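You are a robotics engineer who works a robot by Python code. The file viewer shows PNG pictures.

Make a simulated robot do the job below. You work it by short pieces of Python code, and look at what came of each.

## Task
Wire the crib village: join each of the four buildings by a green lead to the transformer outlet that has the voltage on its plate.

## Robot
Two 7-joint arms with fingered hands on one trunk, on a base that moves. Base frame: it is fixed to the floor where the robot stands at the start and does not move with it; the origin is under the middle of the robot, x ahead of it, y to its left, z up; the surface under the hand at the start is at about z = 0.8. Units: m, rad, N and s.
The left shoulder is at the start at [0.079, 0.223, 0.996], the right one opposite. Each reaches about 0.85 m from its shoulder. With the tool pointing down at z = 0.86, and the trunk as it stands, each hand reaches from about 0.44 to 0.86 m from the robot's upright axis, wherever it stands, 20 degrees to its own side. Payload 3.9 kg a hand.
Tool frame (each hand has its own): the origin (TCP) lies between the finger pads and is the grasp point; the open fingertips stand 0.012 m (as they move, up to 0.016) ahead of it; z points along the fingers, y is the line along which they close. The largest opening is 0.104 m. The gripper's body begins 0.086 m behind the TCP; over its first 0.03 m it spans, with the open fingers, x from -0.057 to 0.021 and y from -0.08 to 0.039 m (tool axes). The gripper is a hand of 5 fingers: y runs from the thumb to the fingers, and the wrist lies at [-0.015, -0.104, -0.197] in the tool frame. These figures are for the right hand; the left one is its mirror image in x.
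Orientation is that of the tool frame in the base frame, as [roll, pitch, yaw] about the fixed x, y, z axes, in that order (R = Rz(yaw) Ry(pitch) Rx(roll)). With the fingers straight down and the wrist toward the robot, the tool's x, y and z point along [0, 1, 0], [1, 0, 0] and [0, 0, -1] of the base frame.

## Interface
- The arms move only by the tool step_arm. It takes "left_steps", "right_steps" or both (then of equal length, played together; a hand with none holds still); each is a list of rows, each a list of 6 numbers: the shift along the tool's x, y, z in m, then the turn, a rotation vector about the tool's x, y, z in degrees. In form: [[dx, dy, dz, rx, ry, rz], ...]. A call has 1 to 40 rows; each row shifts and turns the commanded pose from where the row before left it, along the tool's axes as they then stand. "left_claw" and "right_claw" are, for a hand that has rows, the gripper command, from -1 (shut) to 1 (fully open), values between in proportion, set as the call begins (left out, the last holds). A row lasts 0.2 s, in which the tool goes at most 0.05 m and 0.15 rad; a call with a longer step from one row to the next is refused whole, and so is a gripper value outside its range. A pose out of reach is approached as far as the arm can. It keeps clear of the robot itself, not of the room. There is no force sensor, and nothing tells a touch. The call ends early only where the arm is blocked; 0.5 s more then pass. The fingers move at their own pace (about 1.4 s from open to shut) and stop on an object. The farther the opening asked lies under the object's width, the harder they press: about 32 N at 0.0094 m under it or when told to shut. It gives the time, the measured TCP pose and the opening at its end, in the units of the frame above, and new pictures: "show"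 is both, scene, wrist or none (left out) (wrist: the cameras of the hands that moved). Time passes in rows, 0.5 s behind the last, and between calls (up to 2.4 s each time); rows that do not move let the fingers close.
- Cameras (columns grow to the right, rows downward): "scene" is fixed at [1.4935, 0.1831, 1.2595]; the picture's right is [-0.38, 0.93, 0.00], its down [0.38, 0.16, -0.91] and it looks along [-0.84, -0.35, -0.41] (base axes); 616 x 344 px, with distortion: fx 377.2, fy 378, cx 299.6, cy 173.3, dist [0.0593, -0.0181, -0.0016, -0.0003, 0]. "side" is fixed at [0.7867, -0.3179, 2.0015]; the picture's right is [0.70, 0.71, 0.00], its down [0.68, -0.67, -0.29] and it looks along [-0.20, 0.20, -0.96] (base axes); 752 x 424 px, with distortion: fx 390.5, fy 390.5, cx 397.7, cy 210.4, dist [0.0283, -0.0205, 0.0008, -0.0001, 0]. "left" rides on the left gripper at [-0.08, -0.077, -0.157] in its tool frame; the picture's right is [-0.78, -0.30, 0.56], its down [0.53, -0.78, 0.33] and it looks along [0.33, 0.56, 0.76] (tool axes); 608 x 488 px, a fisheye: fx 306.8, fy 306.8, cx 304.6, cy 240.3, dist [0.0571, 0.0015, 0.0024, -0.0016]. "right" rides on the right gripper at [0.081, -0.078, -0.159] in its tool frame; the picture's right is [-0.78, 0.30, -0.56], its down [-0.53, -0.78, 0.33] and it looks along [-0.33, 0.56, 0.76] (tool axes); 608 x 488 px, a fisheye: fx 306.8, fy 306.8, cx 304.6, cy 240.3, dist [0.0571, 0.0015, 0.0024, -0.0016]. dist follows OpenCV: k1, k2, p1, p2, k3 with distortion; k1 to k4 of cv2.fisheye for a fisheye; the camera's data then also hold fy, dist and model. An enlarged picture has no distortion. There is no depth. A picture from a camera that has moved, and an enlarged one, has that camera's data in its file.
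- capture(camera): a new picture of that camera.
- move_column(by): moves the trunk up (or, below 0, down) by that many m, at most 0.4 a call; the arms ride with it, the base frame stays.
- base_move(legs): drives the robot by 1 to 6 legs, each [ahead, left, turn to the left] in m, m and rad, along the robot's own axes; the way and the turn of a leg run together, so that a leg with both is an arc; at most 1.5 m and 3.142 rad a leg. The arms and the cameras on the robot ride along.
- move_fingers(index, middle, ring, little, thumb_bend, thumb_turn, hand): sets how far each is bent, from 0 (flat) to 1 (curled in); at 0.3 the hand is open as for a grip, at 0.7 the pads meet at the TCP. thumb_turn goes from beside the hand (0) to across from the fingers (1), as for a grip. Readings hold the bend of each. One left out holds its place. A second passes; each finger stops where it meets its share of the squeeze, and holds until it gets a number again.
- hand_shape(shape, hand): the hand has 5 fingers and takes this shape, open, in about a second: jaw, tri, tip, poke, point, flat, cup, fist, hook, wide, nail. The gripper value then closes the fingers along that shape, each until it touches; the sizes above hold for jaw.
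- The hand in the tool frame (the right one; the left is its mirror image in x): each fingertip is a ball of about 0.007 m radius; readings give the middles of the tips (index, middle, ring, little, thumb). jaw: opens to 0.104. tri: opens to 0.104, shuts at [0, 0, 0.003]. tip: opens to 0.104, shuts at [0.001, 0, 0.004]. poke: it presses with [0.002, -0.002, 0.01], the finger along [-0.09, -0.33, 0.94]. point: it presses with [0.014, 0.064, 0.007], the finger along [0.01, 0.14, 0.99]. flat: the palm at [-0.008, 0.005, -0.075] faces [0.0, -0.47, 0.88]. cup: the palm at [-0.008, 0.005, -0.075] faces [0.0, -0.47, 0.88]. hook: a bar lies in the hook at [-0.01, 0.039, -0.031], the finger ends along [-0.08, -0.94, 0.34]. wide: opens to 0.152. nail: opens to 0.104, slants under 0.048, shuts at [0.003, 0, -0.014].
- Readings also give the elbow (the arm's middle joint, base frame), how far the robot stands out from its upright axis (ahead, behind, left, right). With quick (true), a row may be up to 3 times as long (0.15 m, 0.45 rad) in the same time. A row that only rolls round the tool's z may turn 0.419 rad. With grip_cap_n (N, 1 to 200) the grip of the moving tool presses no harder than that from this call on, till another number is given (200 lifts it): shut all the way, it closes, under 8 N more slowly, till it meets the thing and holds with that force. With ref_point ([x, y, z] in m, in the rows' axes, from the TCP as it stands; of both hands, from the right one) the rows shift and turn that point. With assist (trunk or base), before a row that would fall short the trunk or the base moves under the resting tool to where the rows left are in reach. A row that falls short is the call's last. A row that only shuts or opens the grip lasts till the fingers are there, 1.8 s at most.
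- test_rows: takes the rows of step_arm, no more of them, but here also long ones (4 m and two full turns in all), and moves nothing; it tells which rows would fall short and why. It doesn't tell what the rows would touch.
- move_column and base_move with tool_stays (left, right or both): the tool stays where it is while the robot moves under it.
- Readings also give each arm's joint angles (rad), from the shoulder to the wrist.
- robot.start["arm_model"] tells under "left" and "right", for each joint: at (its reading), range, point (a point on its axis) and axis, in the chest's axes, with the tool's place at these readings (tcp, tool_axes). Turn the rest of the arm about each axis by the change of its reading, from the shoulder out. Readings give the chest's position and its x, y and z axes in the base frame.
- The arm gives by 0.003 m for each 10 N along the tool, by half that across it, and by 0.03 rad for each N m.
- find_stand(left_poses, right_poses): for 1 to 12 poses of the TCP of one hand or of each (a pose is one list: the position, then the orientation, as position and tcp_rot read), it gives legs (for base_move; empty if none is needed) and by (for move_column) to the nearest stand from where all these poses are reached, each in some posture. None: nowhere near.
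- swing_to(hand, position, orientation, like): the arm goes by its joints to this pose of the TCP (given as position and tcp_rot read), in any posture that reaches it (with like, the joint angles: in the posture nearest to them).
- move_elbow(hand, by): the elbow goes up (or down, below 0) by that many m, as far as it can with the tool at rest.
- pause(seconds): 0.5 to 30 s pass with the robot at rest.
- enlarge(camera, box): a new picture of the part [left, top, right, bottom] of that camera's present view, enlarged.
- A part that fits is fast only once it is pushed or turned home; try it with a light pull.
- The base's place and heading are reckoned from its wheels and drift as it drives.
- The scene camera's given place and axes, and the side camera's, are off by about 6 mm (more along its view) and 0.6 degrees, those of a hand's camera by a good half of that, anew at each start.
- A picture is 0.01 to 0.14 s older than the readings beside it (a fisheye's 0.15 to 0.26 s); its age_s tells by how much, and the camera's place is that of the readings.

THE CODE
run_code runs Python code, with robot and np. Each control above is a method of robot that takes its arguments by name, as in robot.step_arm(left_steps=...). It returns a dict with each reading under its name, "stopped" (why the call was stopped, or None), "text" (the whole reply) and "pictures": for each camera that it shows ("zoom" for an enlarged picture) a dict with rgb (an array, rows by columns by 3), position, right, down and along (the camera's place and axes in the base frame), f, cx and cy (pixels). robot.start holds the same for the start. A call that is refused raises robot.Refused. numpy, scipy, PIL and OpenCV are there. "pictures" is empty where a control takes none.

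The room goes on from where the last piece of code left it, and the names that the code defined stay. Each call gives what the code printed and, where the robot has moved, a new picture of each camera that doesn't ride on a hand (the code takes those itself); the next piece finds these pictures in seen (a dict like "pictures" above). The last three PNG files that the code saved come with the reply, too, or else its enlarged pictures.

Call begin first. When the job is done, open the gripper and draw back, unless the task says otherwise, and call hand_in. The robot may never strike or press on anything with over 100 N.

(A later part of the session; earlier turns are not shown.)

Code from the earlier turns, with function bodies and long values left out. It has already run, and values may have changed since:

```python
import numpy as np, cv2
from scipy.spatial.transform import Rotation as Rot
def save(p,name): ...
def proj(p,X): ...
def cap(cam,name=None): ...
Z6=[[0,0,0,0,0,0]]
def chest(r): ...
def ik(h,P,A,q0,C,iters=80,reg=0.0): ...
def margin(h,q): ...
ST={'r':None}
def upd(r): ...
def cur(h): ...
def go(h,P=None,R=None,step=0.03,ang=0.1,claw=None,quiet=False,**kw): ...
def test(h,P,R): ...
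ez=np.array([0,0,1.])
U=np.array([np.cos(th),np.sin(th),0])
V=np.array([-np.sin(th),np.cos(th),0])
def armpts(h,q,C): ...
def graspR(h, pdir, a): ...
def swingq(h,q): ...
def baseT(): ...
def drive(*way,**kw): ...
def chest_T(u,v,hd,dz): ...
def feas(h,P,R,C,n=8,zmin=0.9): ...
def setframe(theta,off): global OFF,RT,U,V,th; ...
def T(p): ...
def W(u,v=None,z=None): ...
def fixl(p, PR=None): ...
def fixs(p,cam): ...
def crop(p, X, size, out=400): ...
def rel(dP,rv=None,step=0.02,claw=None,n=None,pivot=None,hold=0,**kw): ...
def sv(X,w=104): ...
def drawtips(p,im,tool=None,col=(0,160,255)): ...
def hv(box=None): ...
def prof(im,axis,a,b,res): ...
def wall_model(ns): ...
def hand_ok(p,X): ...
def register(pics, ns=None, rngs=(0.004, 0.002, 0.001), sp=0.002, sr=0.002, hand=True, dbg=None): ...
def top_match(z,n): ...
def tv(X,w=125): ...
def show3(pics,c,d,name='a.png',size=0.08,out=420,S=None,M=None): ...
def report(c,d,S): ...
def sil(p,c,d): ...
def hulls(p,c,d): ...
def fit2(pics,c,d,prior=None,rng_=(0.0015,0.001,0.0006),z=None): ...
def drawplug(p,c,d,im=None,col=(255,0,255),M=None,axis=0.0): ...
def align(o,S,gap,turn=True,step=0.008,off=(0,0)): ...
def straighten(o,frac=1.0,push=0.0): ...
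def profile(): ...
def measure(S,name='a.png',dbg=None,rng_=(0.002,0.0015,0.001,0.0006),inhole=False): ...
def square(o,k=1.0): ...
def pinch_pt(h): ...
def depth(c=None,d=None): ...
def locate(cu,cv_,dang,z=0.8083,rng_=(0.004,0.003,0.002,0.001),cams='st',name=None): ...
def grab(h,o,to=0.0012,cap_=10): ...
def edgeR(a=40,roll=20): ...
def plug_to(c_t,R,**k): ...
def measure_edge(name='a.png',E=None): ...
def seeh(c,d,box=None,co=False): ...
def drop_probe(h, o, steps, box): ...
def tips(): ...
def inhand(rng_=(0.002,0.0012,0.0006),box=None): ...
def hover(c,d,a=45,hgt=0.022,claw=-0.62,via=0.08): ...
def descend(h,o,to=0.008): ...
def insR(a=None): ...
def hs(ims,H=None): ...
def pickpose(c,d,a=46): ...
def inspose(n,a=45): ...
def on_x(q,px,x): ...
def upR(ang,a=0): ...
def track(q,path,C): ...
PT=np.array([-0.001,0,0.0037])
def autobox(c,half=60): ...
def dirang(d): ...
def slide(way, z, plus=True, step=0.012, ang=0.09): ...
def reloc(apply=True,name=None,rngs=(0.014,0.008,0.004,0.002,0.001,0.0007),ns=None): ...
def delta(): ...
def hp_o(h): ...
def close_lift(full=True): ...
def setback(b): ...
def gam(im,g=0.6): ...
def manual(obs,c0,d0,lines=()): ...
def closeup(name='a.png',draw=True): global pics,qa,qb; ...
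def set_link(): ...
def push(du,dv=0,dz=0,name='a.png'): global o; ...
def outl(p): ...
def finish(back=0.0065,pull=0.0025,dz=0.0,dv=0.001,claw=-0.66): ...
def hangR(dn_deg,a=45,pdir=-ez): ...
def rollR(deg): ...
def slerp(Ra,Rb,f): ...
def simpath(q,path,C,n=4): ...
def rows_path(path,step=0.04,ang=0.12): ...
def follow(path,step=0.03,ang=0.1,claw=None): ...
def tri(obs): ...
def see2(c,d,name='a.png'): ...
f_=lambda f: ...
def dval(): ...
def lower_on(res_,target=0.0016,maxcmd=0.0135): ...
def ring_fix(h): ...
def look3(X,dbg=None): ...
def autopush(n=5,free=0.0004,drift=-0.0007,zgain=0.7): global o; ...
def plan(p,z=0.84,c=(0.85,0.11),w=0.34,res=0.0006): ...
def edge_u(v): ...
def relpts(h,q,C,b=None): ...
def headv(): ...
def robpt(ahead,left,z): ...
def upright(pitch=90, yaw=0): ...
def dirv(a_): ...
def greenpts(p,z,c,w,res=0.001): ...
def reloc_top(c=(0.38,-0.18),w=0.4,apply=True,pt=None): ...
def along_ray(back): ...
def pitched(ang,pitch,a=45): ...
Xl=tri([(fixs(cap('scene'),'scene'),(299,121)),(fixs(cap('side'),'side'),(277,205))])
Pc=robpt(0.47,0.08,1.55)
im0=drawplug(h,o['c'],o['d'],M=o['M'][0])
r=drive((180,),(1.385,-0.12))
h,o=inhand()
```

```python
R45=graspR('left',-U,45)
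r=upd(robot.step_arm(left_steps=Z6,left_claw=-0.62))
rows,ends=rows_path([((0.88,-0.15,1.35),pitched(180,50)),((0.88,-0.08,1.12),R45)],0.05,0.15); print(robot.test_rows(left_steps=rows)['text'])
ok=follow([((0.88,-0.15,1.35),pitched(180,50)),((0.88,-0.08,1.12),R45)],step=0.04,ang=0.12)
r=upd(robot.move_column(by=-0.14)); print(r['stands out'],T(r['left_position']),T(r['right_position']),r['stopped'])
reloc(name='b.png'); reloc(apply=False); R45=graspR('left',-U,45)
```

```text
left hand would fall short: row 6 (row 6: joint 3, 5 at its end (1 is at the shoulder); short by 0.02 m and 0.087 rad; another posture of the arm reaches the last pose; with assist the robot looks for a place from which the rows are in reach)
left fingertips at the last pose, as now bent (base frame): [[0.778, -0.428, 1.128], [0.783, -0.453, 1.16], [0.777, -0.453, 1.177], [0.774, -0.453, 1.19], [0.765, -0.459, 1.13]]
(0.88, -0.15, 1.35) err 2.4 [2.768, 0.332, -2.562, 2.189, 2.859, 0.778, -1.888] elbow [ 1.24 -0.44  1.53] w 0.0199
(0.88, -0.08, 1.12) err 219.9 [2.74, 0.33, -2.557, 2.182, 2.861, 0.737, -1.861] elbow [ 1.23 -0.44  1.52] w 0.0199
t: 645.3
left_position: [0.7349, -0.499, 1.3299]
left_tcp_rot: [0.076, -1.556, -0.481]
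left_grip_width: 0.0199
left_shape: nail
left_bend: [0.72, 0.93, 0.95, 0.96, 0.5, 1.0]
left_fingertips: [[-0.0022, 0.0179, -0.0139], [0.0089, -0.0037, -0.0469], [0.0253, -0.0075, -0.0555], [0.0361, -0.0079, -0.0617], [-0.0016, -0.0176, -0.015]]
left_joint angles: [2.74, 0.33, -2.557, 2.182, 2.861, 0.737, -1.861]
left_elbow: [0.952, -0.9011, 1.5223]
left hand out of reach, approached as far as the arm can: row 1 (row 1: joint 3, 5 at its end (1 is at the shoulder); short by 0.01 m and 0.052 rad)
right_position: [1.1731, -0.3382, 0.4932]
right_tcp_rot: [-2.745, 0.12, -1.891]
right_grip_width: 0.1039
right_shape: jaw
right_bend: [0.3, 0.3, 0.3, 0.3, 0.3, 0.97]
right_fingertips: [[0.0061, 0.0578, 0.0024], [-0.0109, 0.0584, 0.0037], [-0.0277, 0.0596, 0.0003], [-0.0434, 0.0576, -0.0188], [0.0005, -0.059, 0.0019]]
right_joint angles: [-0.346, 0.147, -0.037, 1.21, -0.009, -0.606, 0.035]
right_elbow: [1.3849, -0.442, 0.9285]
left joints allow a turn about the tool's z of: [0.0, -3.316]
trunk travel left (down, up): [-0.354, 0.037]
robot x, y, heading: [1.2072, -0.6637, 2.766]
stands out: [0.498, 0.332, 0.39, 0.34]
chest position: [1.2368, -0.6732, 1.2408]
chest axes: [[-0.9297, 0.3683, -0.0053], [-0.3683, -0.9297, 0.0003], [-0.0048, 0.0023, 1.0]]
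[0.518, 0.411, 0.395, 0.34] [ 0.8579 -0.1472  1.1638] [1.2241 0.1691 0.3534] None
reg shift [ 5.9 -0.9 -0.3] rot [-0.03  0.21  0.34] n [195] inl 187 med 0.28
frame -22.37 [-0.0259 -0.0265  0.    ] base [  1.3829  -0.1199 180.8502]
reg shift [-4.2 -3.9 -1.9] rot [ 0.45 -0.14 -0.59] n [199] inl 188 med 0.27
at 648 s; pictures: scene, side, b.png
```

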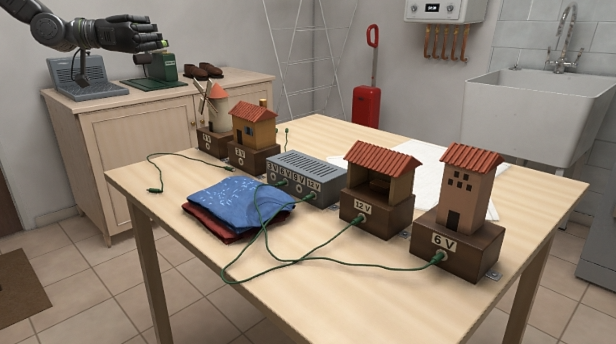

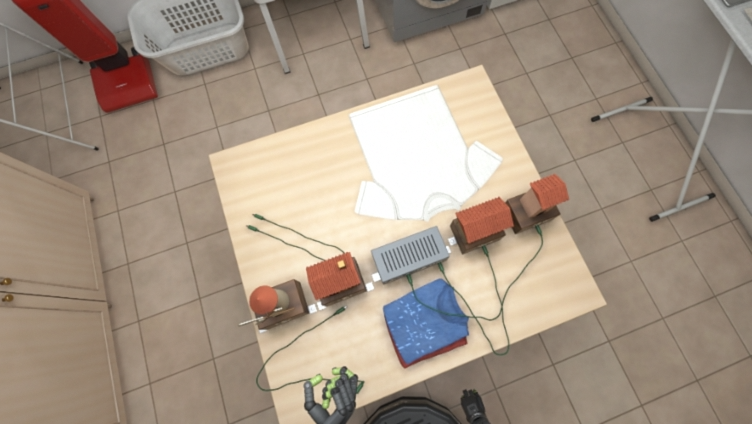

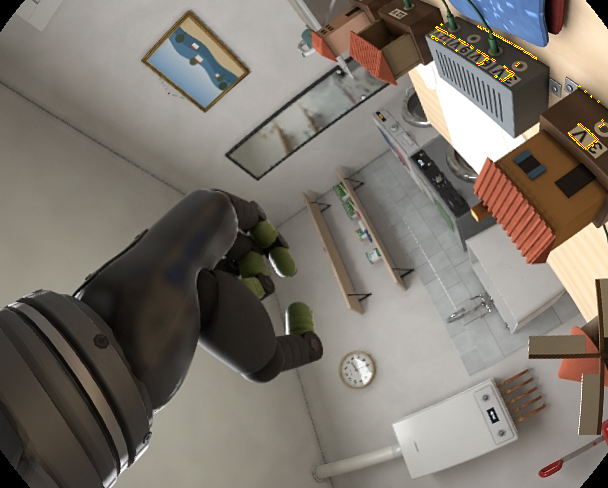

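```python
def plan_swing(P,R,like):
    C=chest(ST['r']); q0=np.array(ST['r']['left_joint angles']); qs,e=ik('left',P,R,np.array(like,float),C,100); print(qs.round(2),e)
    for f in np.linspace(0,1,7): print(T(armpts('left',q0+(qs-q0)*f,C)[1:]).round(2).tolist())
    return qs
qs=plan_swing(W(0.92,-0.2,1.15),R45,[1.45,1.0,-1.3,1.9,1.2,-0.8,-0.6])
```

```text
[ 1.9   0.77 -1.09  2.03  1.53 -1.2  -0.48] 2.4486017445563136e-06
[[1.21, -0.45, 1.37], [1.06, -0.26, 1.18], [0.87, -0.15, 1.16]]
[[1.17, -0.46, 1.34], [1.06, -0.23, 1.19], [0.93, -0.06, 1.13]]
[[1.15, -0.48, 1.31], [1.07, -0.21, 1.21], [0.99, -0.02, 1.12]]
[[1.12, -0.5, 1.27], [1.07, -0.21, 1.23], [1.02, -0.02, 1.12]]
[[1.11, -0.52, 1.23], [1.06, -0.23, 1.26], [1.01, -0.05, 1.12]]
[[1.11, -0.54, 1.19], [1.06, -0.26, 1.28], [0.97, -0.11, 1.14]]
[[1.11, -0.56, 1.15], [1.05, -0.3, 1.3], [0.92, -0.2, 1.15]]
at 648 s; pictures: none, as the robot has not moved
```

```python
swingq('left',qs)
ok=follow([((0.88,-0.08,0.96),R45)])
if ok:
    reloc(name='b.png'); reloc(apply=False); R45=graspR('left',-U,45)
    ok=follow([((0.95,0.02,1.05),R45)])
    save(plan(tv(W(0.86,-0.17,0.81),240),0.806,c=(0.86,-0.17),w=0.46,res=0.0007),'a.png')
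```

```text
left [1.904, 0.78, -1.086, 2.044, 1.532, -1.204, -0.473] [0.479, 0.411, 0.516, 0.339]
(0.88, -0.08, 0.96) err 2.2 [1.56, 0.487, -1.374, 2.009, 0.873, -1.005, -0.209] elbow [ 1.05 -0.48  1.06] w 0.0199
reg shift [-29.5 -10.1   6.6] rot [ 1.19 -2.96 -2.72] n [238] inl 219 med 0.44
frame -19.58 [-0.0299 -0.0727  0.    ] base [  1.3636  -0.1422 178.0589]
reg shift [12.1 44.7 13.3] rot [-1.66 -2.36  5.72] n [309] inl 295 med 0.77
(0.95, 0.02, 1.05) err 2.1 [1.763, 0.094, -1.281, 1.97, 0.899, -1.361, 0.084] elbow [ 0.99 -0.36  1.12] w 0.0199
at 656 s; pictures: scene, side, b.png, a.png
```

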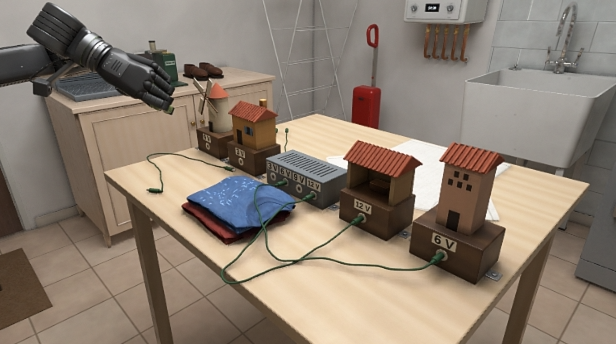

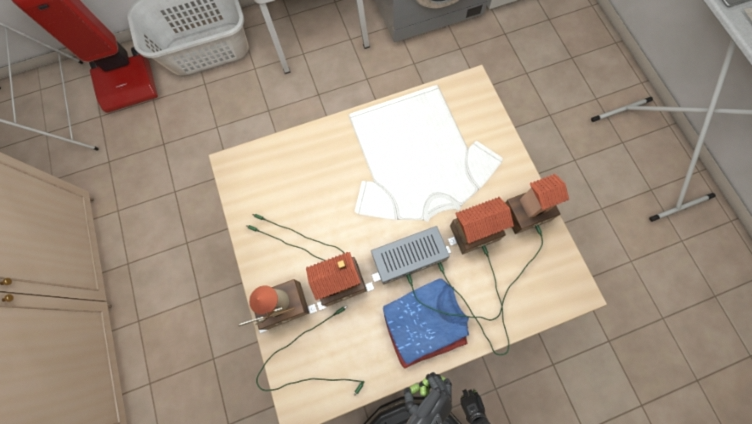

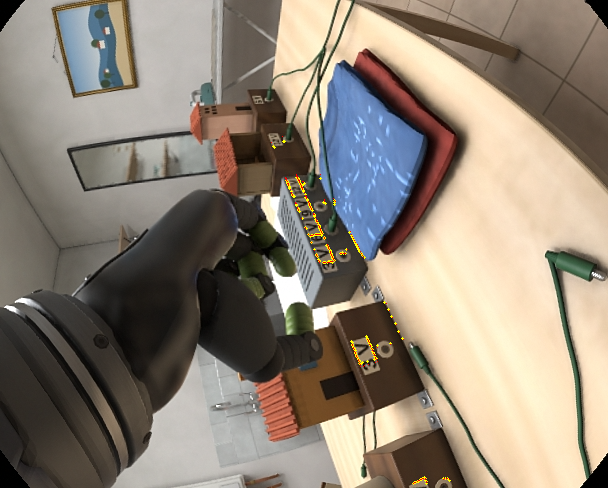

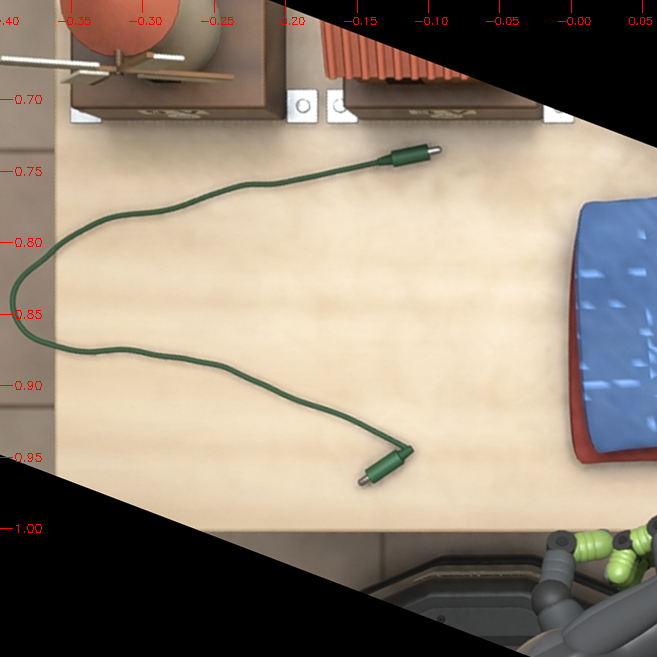

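```python
setframe(np.radians(-22.1),[-0.0255,-0.033,0]); print(baseT())
ok=follow([((0.90,-0.17,0.97),upR(180,25))])
pt=tv(W(0.86,-0.17,0.81),240)
reloc_top(c=(0.86,-0.2),w=0.36)
x=reloc(apply=False,rngs=(0.004,0.002,0.001,0.0007),name='b.png')
X=W(0.955,-0.125,0.808); q=crop(hv(autobox(X,50)),X,0.09,450)
save(hs([q,crop(sv(X),X,0.09,450)],450),'a.png')
```

```text
[  1.3794  -0.1206 180.5801]
(0.9, -0.17, 0.97) err 0.8 [1.536, 0.7, -1.176, 1.977, 1.431, -1.138, -0.452] elbow [ 1.08 -0.54  1.06] w 0.0199
shift mm [ 4. 16.] rot 0.00 mean dist 1.10 1346 1850
frame -22.1 [-0.0352 -0.0463  0.    ] base [  1.3834  -0.1046 180.5801]
reg shift [-0.7 -3.7  2.5] rot [ 0.11 -0.34  0.03] n [193] inl 193 med 0.25
at 658 s; pictures: scene, side, b.png, a.png
```

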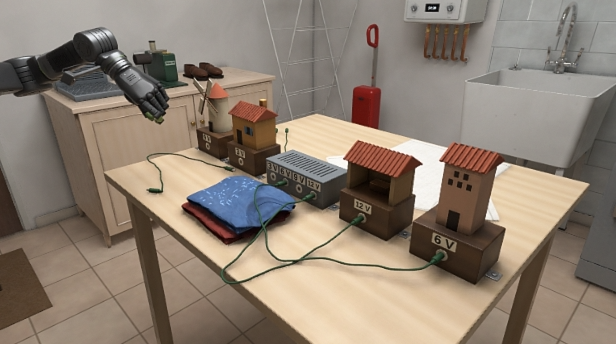

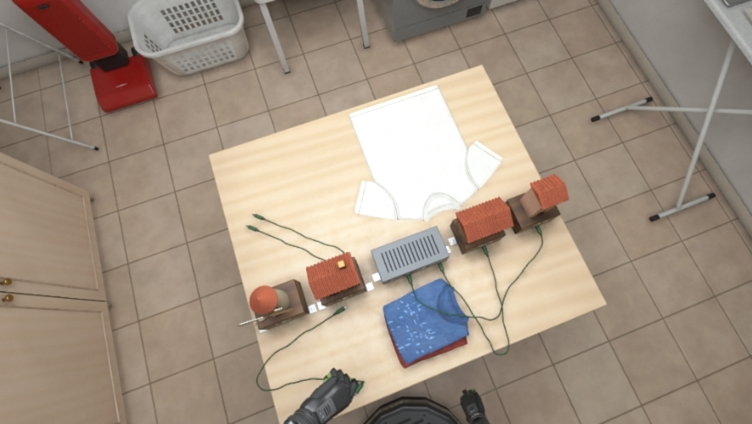

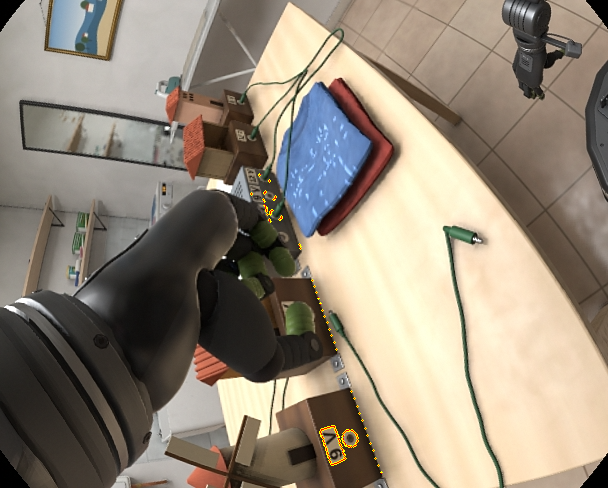

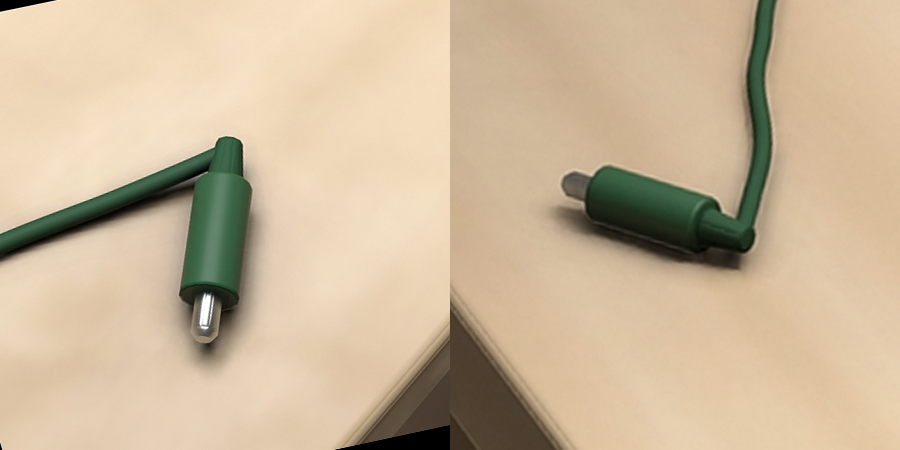

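```python
reloc(rngs=(0.004,0.002,0.001,0.0007)); R45=graspR('left',-U,45)
follow([((0.88,-0.05,1.0),R45)])
reloc(rngs=(0.004,0.002,0.001,0.0007),apply=False)
cb,db=locate(0.957,-0.132,303,cams='st',name='a.png')
poses=dict(Ab=pickpose(cb,db),top=(W(0.82,-0.15,1.46),pitched(200,80)),T3=inspose('T3'),house=inspose('house'))
for st in [(1.38,0.1,200),(1.38,0.25,200),(1.38,0.25,220),(1.38,0.35,210),(1.38,0.4,230),(1.38,0.3,180)]:
    C=chest_T(*st,0.09); out=[]
    for k,(P,R) in poses.items():
        q=feas('left',P,R,C,n=6); out.append('%s:%s'%(k,'--' if q is None else '%.2f(q4 %.2f q6 %.2f)'%(margin('left',q).min(),q[3],q[5])))
    print(st,' '.join(out))
```

```text
reg shift [-0.8 -3.6  2.6] rot [ 0.11 -0.36  0.04] n [194] inl 194 med 0.24
frame -22.07 [-0.0341 -0.044   0.    ] base [  1.3832  -0.1079 180.5512]
(0.88, -0.05, 1.0) err 2.0 [1.585, 0.405, -1.265, 1.969, 0.934, -1.122, -0.237] elbow [ 1.04 -0.45  1.07] w 0.0199
reg shift [-0.3  1.5  2.6] rot [-0.15 -0.4   0.14] n [478] inl 461 med 0.34
plug [ 0.956  -0.1329  0.8081] dir -59.2 [21, 3] med 0.55
(1.38, 0.1, 200) Ab:0.08(q4 1.57 q6 -1.92) top:0.92(q4 1.56 q6 -0.41) T3:0.38(q4 1.00 q6 -0.38) house:0.65(q4 1.02 q6 -0.59)
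(1.38, 0.25, 200) Ab:0.28(q4 1.69 q6 -1.65) top:0.97(q4 1.35 q6 -0.35) T3:0.66(q4 1.02 q6 -0.63) house:0.69(q4 0.72 q6 -1.02)
(1.38, 0.25, 220) Ab:0.26(q4 1.33 q6 -1.75) top:0.60(q4 0.89 q6 0.45) T3:-- house:--
(1.38, 0.35, 210) Ab:0.46(q4 1.47 q6 -1.53) top:0.76(q4 0.79 q6 0.51) T3:0.07(q4 0.30 q6 0.93) house:--
(1.38, 0.4, 230) Ab:0.31(q4 0.90 q6 -1.37) top:-- T3:-- house:--
(1.38, 0.3, 180) Ab:0.06(q4 2.00 q6 -1.95) top:0.92(q4 1.51 q6 -0.48) T3:1.08(q4 1.43 q6 -0.64) house:0.94(q4 1.12 q6 -1.07)
at 660 s; pictures: scene, side, a.png
```

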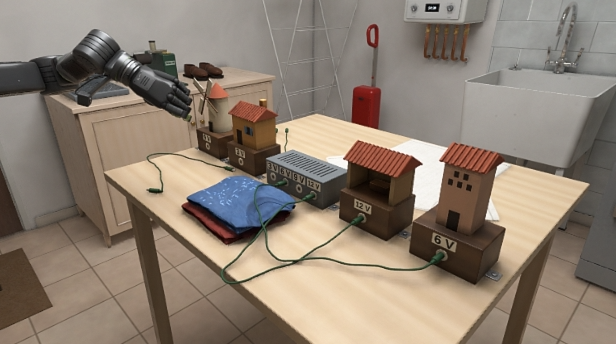

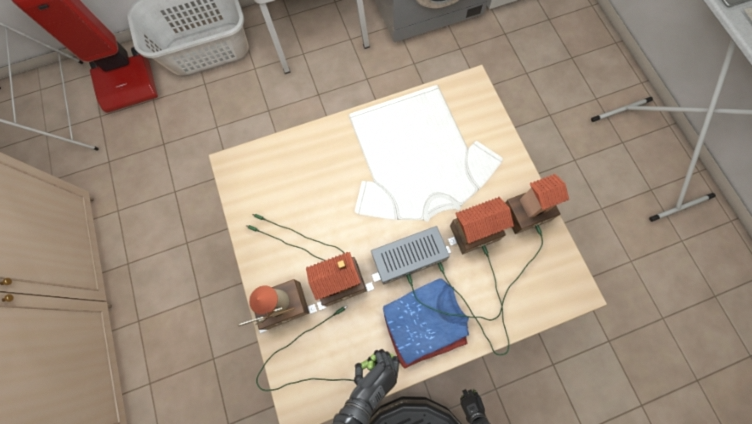

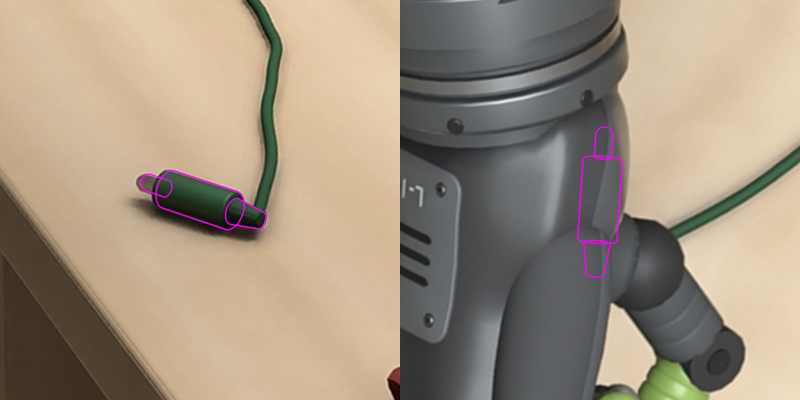

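```python
pt=tv(W(0.845,-0.37,0.804),125); g=greenpts(pt,0.804,(0.845,-0.37),0.1,0.0005); vm=g[:,1].min(); ap=g[g[:,1]<vm+0.004].mean(0); ap[1]=vm+0.0023; print(ap)
cAp=W(ap[0],ap[1],0.804); Rr=Rot.from_rotvec(U*np.radians(50)).as_matrix()@R45; nT=np.array([0.7071,0,-0.7071])
Pg=cAp-Rr@(PT+nT*0.007); Ph=Pg+Rr@nT*0.045
r=upd(robot.hand_shape(shape='tip',hand='left'))
pth=[((0.90,-0.42,0.98),slerp(R45,Rr,0.5)),(tuple(T(Ph+ez*0.03)),Rr),(tuple(T(Ph)),Rr)]
rows,ends=rows_path(pth,0.05,0.15); t_=robot.test_rows(left_steps=rows)['text']; print(t_)
if t_.startswith('every'):
    follow(pth,claw=-0.42)
    h=hv([230,200,410,380]); im=drawtips(h,h['rgb'].copy()); cv2.drawMarker(im,tuple(np.round(proj(h,cAp)).astype(int)),(255,0,255),cv2.MARKER_CROSS,20)
    save(hs([im,tv(cAp,140),sv(cAp,104)],400),'a.png')
```

```text
[ 0.8417 -0.3912]
every row is in reach
left fingertips at the last pose, as now bent (base frame): [[0.599, -0.716, 0.873], [0.598, -0.793, 0.852], [0.587, -0.804, 0.86], [0.581, -0.813, 0.868], [0.571, -0.786, 0.783]]
(0.9, -0.42, 0.98) err 2.7 [0.922, 1.529, -0.855, 1.881, 2.702, -0.648, -2.002] elbow [ 1.32 -0.66  1.09] w 0.0303
(np.float64(0.843575290004119), np.float64(-0.4228552832112393), np.float64(0.860561936467363)) err 2.4 [0.4, 0.942, -0.312, 1.381, 2.723, -0.972, -2.204] elbow [ 1.27 -0.59  0.91] w 0.0303
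(np.float64(0.843575290004119), np.float64(-0.4228552832112393), np.float64(0.830561936467363)) err 1.4 [0.375, 0.845, -0.232, 1.311, 2.606, -1.033, -2.204] elbow [ 1.27 -0.57  0.89] w 0.0303
at 668 s; pictures: scene, side, a.png
```

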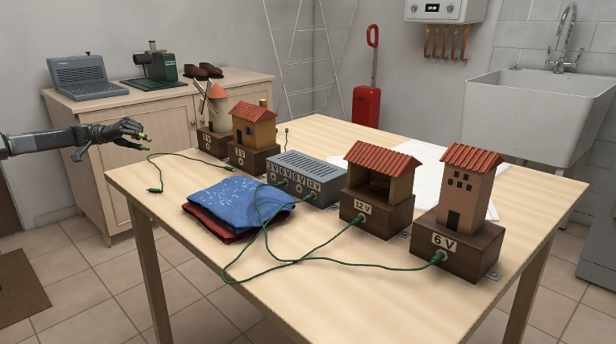

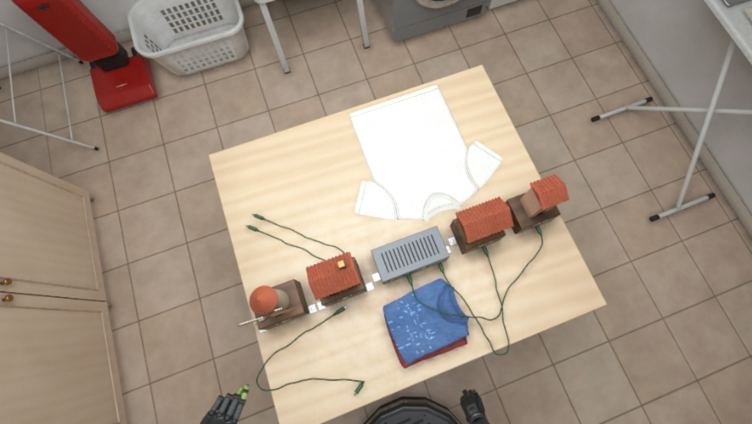

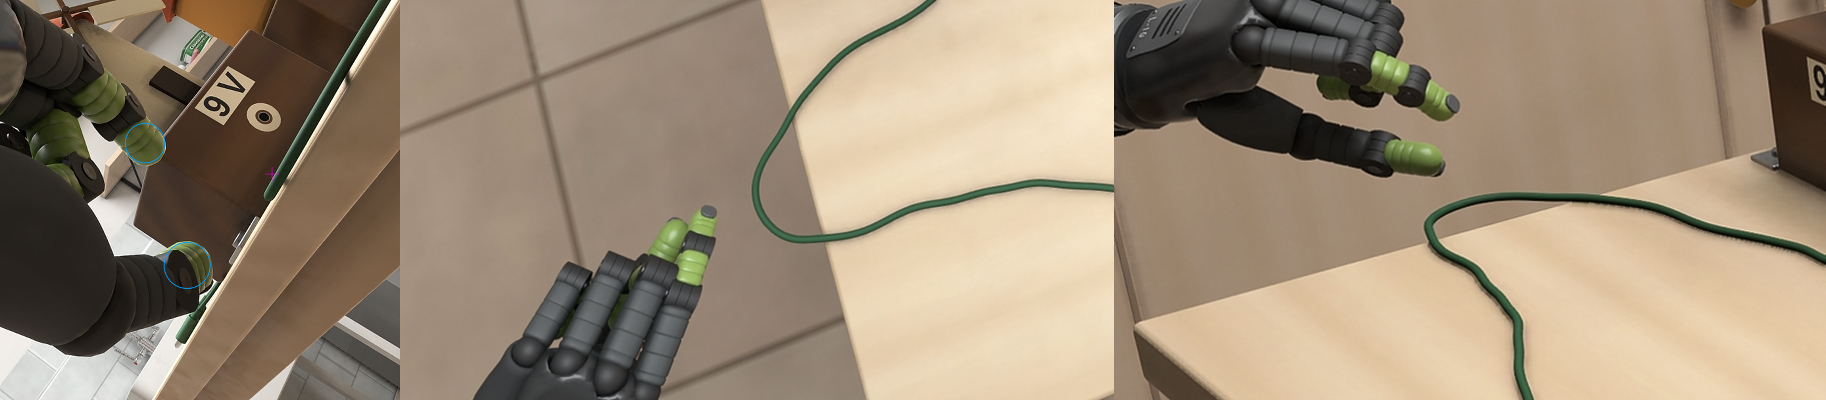

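```python
go('left',Pg-ez*0.003-V*0.001,Rr,step=0.01)
h=hv([240,220,380,360]); im=drawtips(h,h['rgb'].copy())
save(hs([im,tv(cAp,125),sv(cAp,104)],400),'a.png')
```

```text
left at [ 0.6016 -0.7222  0.7991] err [ 0.2724 -0.4112  0.4632] ang [-0.14 -0.39 -0.04] w 0.0303 q [0.333, 0.702, -0.145, 1.319, 2.433, -1.037, -2.171]
at 669 s; pictures: scene, side, a.png
```

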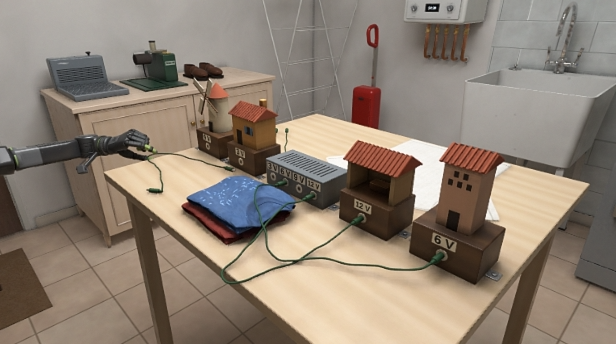

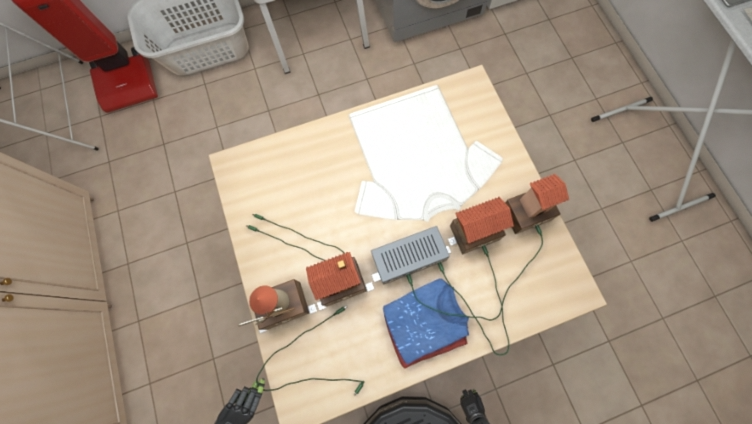

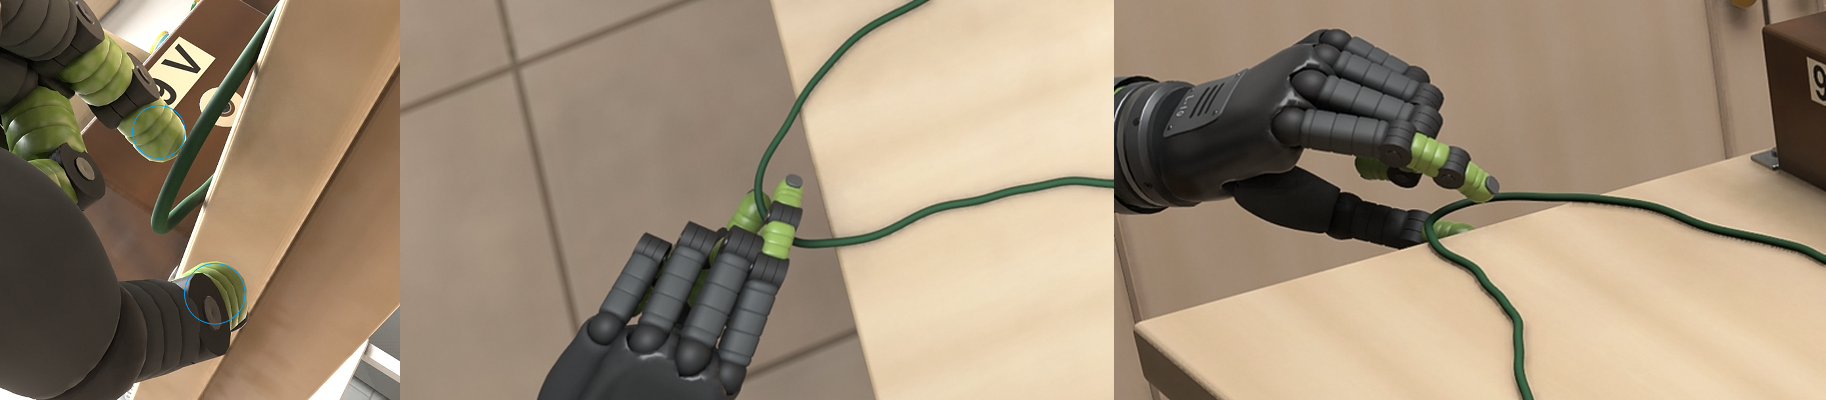

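```python
rel(V*0.0035+U*0.003,step=0.002,hold=1)
r=upd(robot.step_arm(left_steps=Z6,left_claw=-1,grip_cap_n=15)); r=upd(robot.pause(seconds=0.8)); print(r['left_grip_width'],np.array(r['left_fingertips'])[[0,4]].tolist())
im0=hv([240,220,380,360])['rgb']
rel(ez*0.03,step=0.008,hold=1)
save(hs([im0,hv([240,220,380,360]),sv(cAp+ez*0.02,104)],400),'a.png')
```

```text
0.0 [[-0.0017, 0.0038, 0.0044], [0.0003, -0.0021, 0.0032]]
at 674 s; pictures: scene, side, a.png
```

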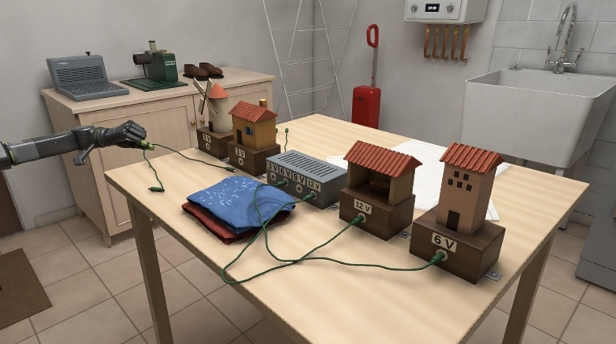

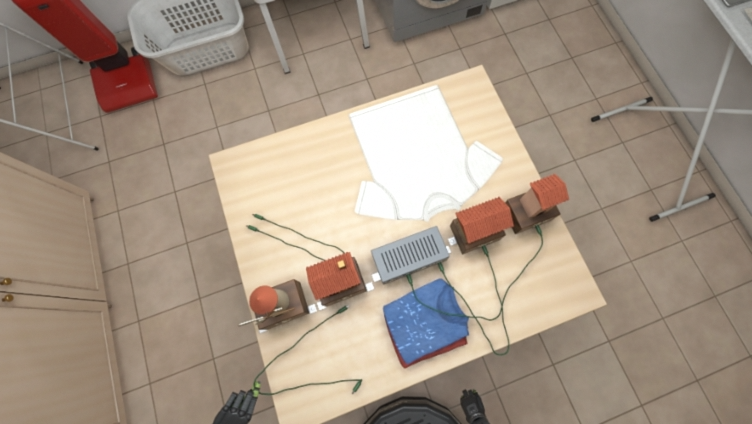

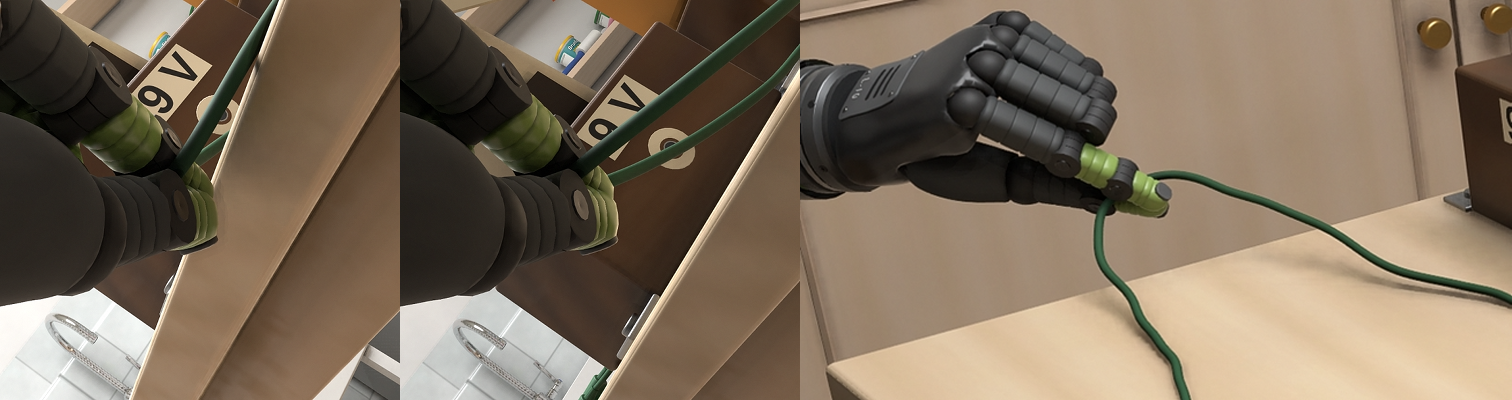

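```python
pth=[((0.85,-0.36,0.95),Rot.from_rotvec(U*np.radians(20)).as_matrix()@upR(180,35)),((0.85,-0.26,1.09),upR(200,20)),((0.85,-0.15,1.18),upR(230,10)),((0.83,-0.115,1.18),upR(265,0))]
rows,ends=rows_path(pth,0.05,0.15); t_=robot.test_rows(left_steps=rows)['text']; print(t_)
if t_.startswith('every'):
    follow(pth,step=0.015,ang=0.06); upd(robot.pause(seconds=2))
    save(hs([cap('left'),sv(W(0.83,-0.12,0.97),300)],450),'a.png')
```

```text
every row is in reach
left fingertips at the last pose, as now bent (base frame): [[0.688, -0.46, 1.177], [0.689, -0.472, 1.24], [0.684, -0.488, 1.246], [0.68, -0.499, 1.251], [0.693, -0.464, 1.177]]
(0.85, -0.36, 0.95) err 2.1 [0.857, 1.07, -0.517, 1.738, 1.963, -0.974, -1.379] elbow [ 1.22 -0.61  0.99] w 0.0
(0.85, -0.26, 1.09) err 1.8 [1.639, 0.681, -0.876, 1.686, 1.477, -1.525, -0.391] elbow [ 1.08 -0.53  1.09] w 0.0
(0.85, -0.15, 1.18) err 1.6 [1.953, 0.311, -1.014, 1.396, 1.321, -1.7, 0.288] elbow [ 1.04 -0.42  1.19] w 0.0
(0.83, -0.115, 1.18) err 0.7 [2.065, 0.185, -1.19, 1.248, 1.246, -1.742, 0.902] elbow [ 1.05 -0.37  1.22] w 0.0
at 688 s; pictures: scene, side, a.png
```

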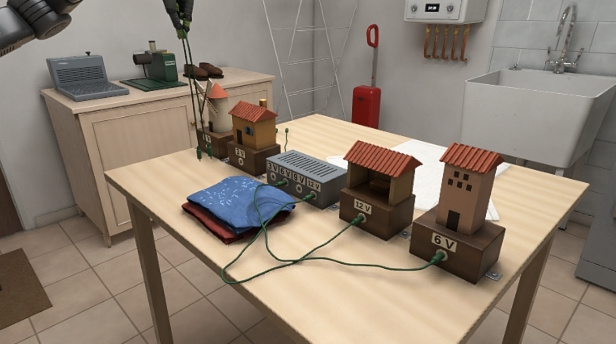

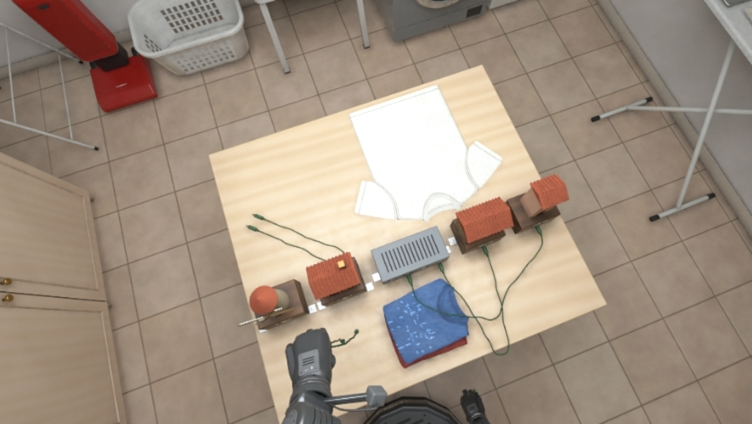

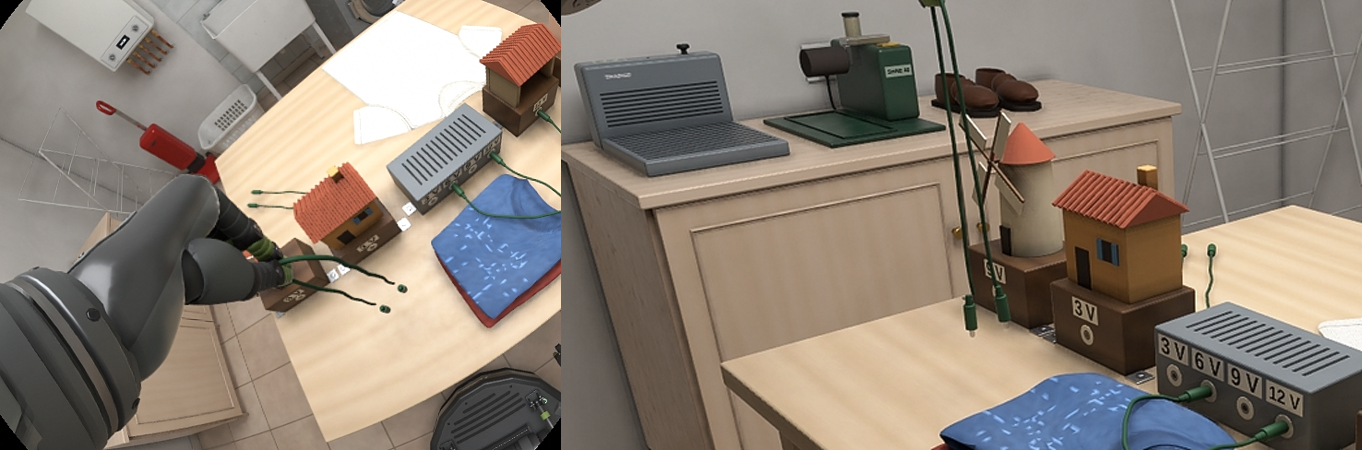

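```python
pS,pT,pL=fixs(cap('scene'),'scene'),fixs(cap('side'),'side'),fixl(cap('left'))
X1=tri([(pS,(199,153)),(pT,(341.5,341))]); X2=tri([(pS,(210.5,150)),(pT,(356.5,332))]); print(T(cur('left')[0]))
save(hs([tv(X1,125),sv(X1,104)],400),'a.png')
```

```text
tri [ 0.8217 -0.1263  0.8762] [array([-0.4,  0. ]), array([ 0.1, -0.4])]
tri [ 0.8139 -0.0783  0.8959] [array([-0.8,  0.1]), array([ 0.2, -0.8])]
[ 0.83   -0.1146  1.1806]
at 691 s; pictures: a.png
```

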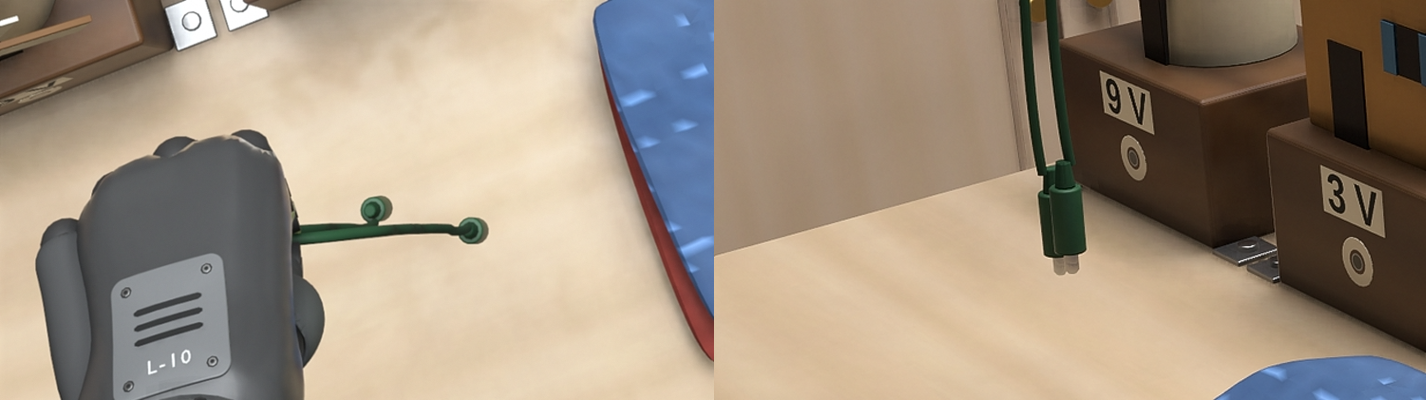

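```python
Rl=upR(265,0)
follow([((0.772,-0.128,1.165),Rl)],step=0.004); upd(robot.pause(seconds=6))
im0=sv(W(0.77,-0.12,0.85),140)['rgb']
follow([((0.772,-0.128,1.125),Rl),((0.80,-0.128,1.09),Rl),((0.86,-0.128,1.04),Rl)],step=0.005)
save(hs([im0,sv(W(0.77,-0.12,0.85),140),tv(W(0.8,-0.12,0.81),140)],340),'a.png')
```

```text
(0.772, -0.128, 1.165) err 2.0 [2.032, 0.143, -1.213, 1.031, 1.201, -1.635, 0.744] elbow [ 1.04 -0.36  1.21] w 0.0
(0.772, -0.128, 1.125) err 1.6 [1.979, 0.187, -1.272, 1.138, 1.206, -1.581, 0.815] elbow [ 1.04 -0.37  1.19] w 0.0
(0.8, -0.128, 1.09) err 2.6 [1.909, 0.271, -1.285, 1.375, 1.169, -1.599, 0.955] elbow [ 1.04 -0.4   1.17] w 0.0
(0.86, -0.128, 1.04) err 2.1 [1.827, 0.363, -1.292, 1.712, 1.133, -1.658, 1.175] elbow [ 1.04 -0.43  1.15] w 0.0
at 712 s; pictures: scene, side, a.png
```

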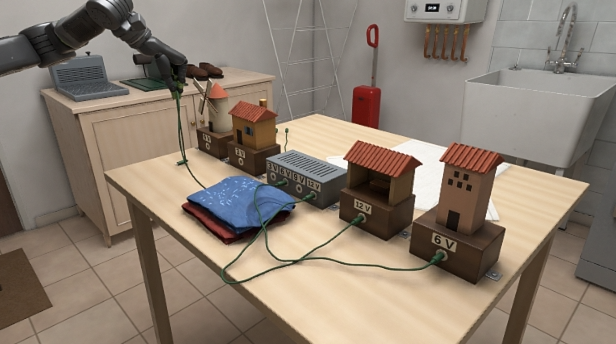

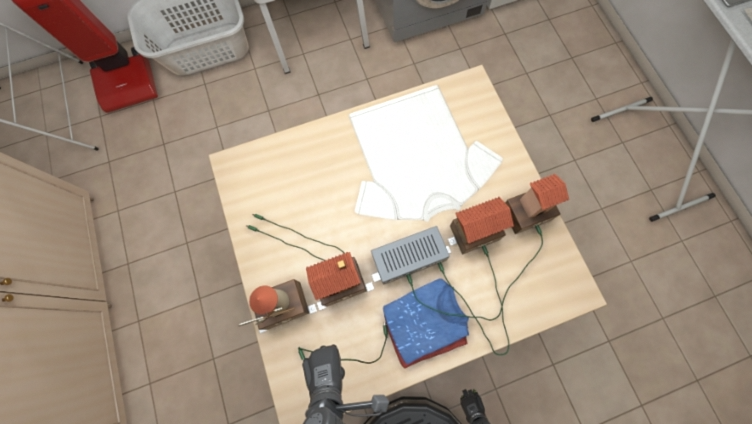

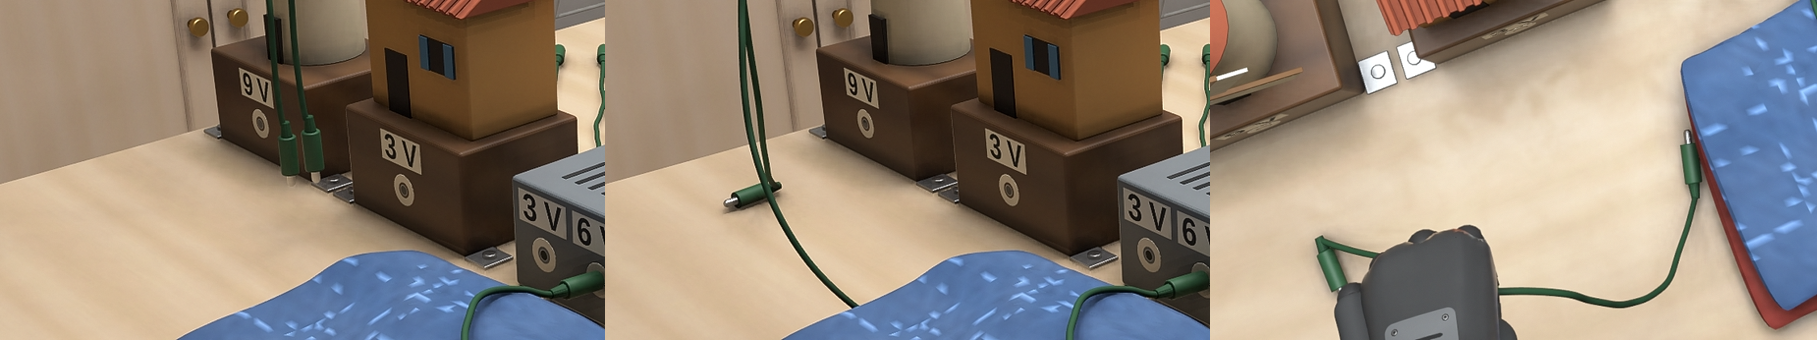

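```python
Rl=upR(245,0)
follow([((0.84,-0.12,1.12),Rl),((0.80,-0.10,1.165),Rl),((0.768,-0.085,1.16),Rl)],step=0.005); upd(robot.pause(seconds=8))
e2=np.array([0.92,-0.39]); j0=np.array([0.797,-0.10])
def onarc(ang,L=0.288,drag=0.0): p=j0+e2*(L*np.sin(np.radians(ang))+drag); return (round(p[0],4),round(p[1],4),round(0.808+L*np.cos(np.radians(ang)),4))
follow([((0.768,-0.085,1.128),Rl),((0.80,-0.10,1.108),Rl),(onarc(10),Rl),(onarc(25,drag=0.003),Rl)],step=0.005)
save(hs([sv(W(0.79,-0.12,0.85),140),tv(W(0.8,-0.12,0.81),140)],340),'a.png')
```

```text
(0.84, -0.12, 1.12) err 2.0 [1.932, 0.33, -1.182, 1.452, 1.335, -1.559, 0.668] elbow [ 1.04 -0.42  1.17] w 0.0
(0.8, -0.1, 1.165) err 2.3 [2.016, 0.171, -1.166, 1.117, 1.34, -1.56, 0.506] elbow [ 1.04 -0.37  1.2 ] w 0.0
(0.768, -0.085, 1.16) err 2.1 [2.025, 0.059, -1.175, 0.888, 1.316, -1.506, 0.393] elbow [ 1.04 -0.33  1.21] w 0.0
(0.768, -0.085, 1.128) err 1.2 [1.963, 0.112, -1.215, 1.004, 1.307, -1.461, 0.45] elbow [ 1.03 -0.35  1.19] w 0.0
(0.8, -0.1, 1.108) err 1.8 [1.913, 0.232, -1.208, 1.267, 1.299, -1.499, 0.572] elbow [ 1.03 -0.39  1.17] w 0.0
(np.float64(0.843), np.float64(-0.1195), np.float64(1.0916)) err 1.8 [1.871, 0.36, -1.19, 1.538, 1.29, -1.538, 0.712] elbow [ 1.04 -0.43  1.16] w 0.0
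(np.float64(0.9117), np.float64(-0.1486), np.float64(1.069)) err 2.5 [1.84, 0.511, -1.171, 1.873, 1.332, -1.59, 0.89] elbow [ 1.06 -0.47  1.15] w 0.0
at 739 s; pictures: scene, side, a.png
```

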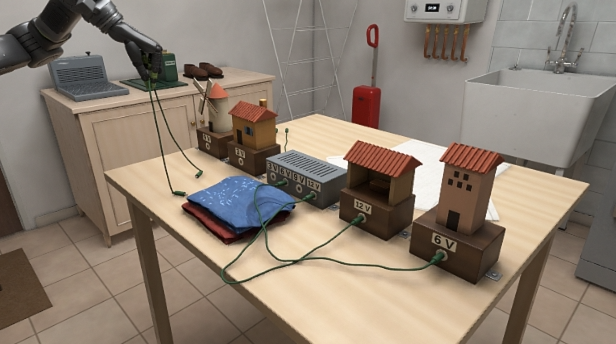

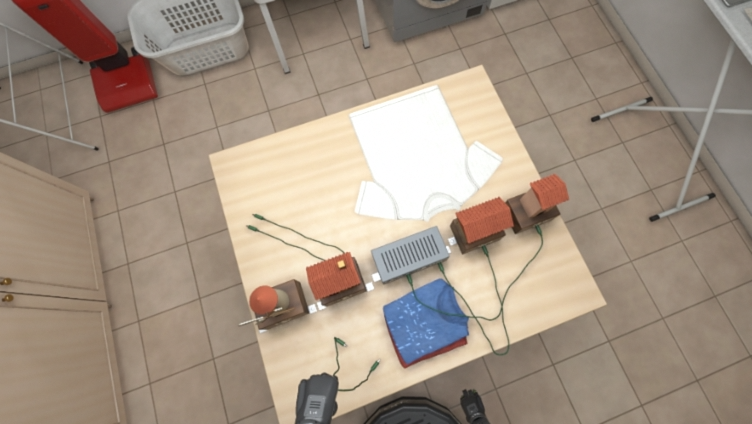

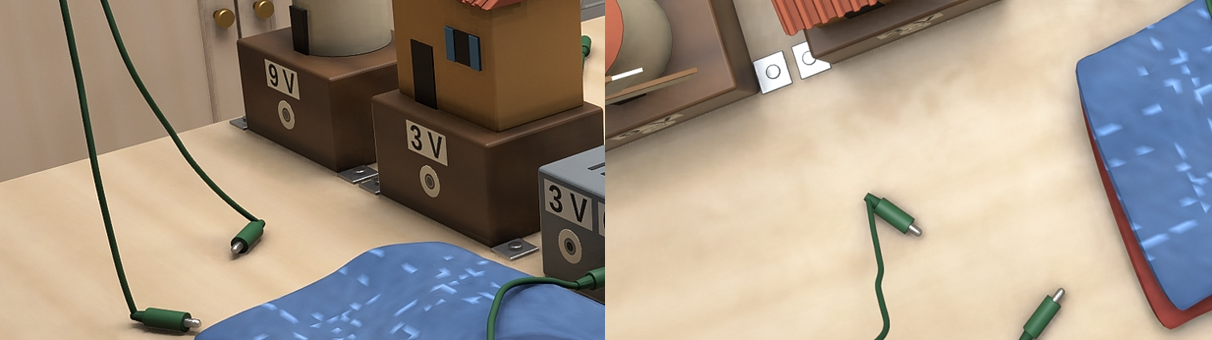

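```python
Rl=upR(225,0)
follow([((0.95,-0.22,1.06),Rl),((0.985,-0.29,1.02),Rl)],step=0.006)
im0=tv(W(0.88,-0.15,0.81),160)['rgb']
follow([((1.01,-0.345,0.94),Rl),((1.02,-0.375,0.86),Rl)],step=0.008)
save(hs([im0,tv(W(0.88,-0.17,0.81),200),sv(W(0.9,-0.2,0.83),160)],340),'a.png')
```

```text
(0.95, -0.22, 1.06) err 1.9 [1.709, 0.801, -1.042, 2.026, 1.546, -1.47, 0.447] elbow [ 1.11 -0.55  1.11] w 0.0
(0.985, -0.29, 1.02) err 1.3 [1.567, 1.084, -0.977, 2.187, 1.62, -1.391, 0.319] elbow [ 1.18 -0.61  1.09] w 0.0
(1.01, -0.345, 0.94) err 2.5 [1.316, 1.388, -1.012, 2.307, 1.578, -1.122, 0.131] elbow [ 1.27 -0.65  1.08] w 0.0
(1.02, -0.375, 0.86) err 2.6 [1.112, 1.504, -1.129, 2.297, 1.461, -0.846, -0.002] elbow [ 1.31 -0.66  1.08] w 0.0
at 752 s; pictures: scene, side, a.png
```

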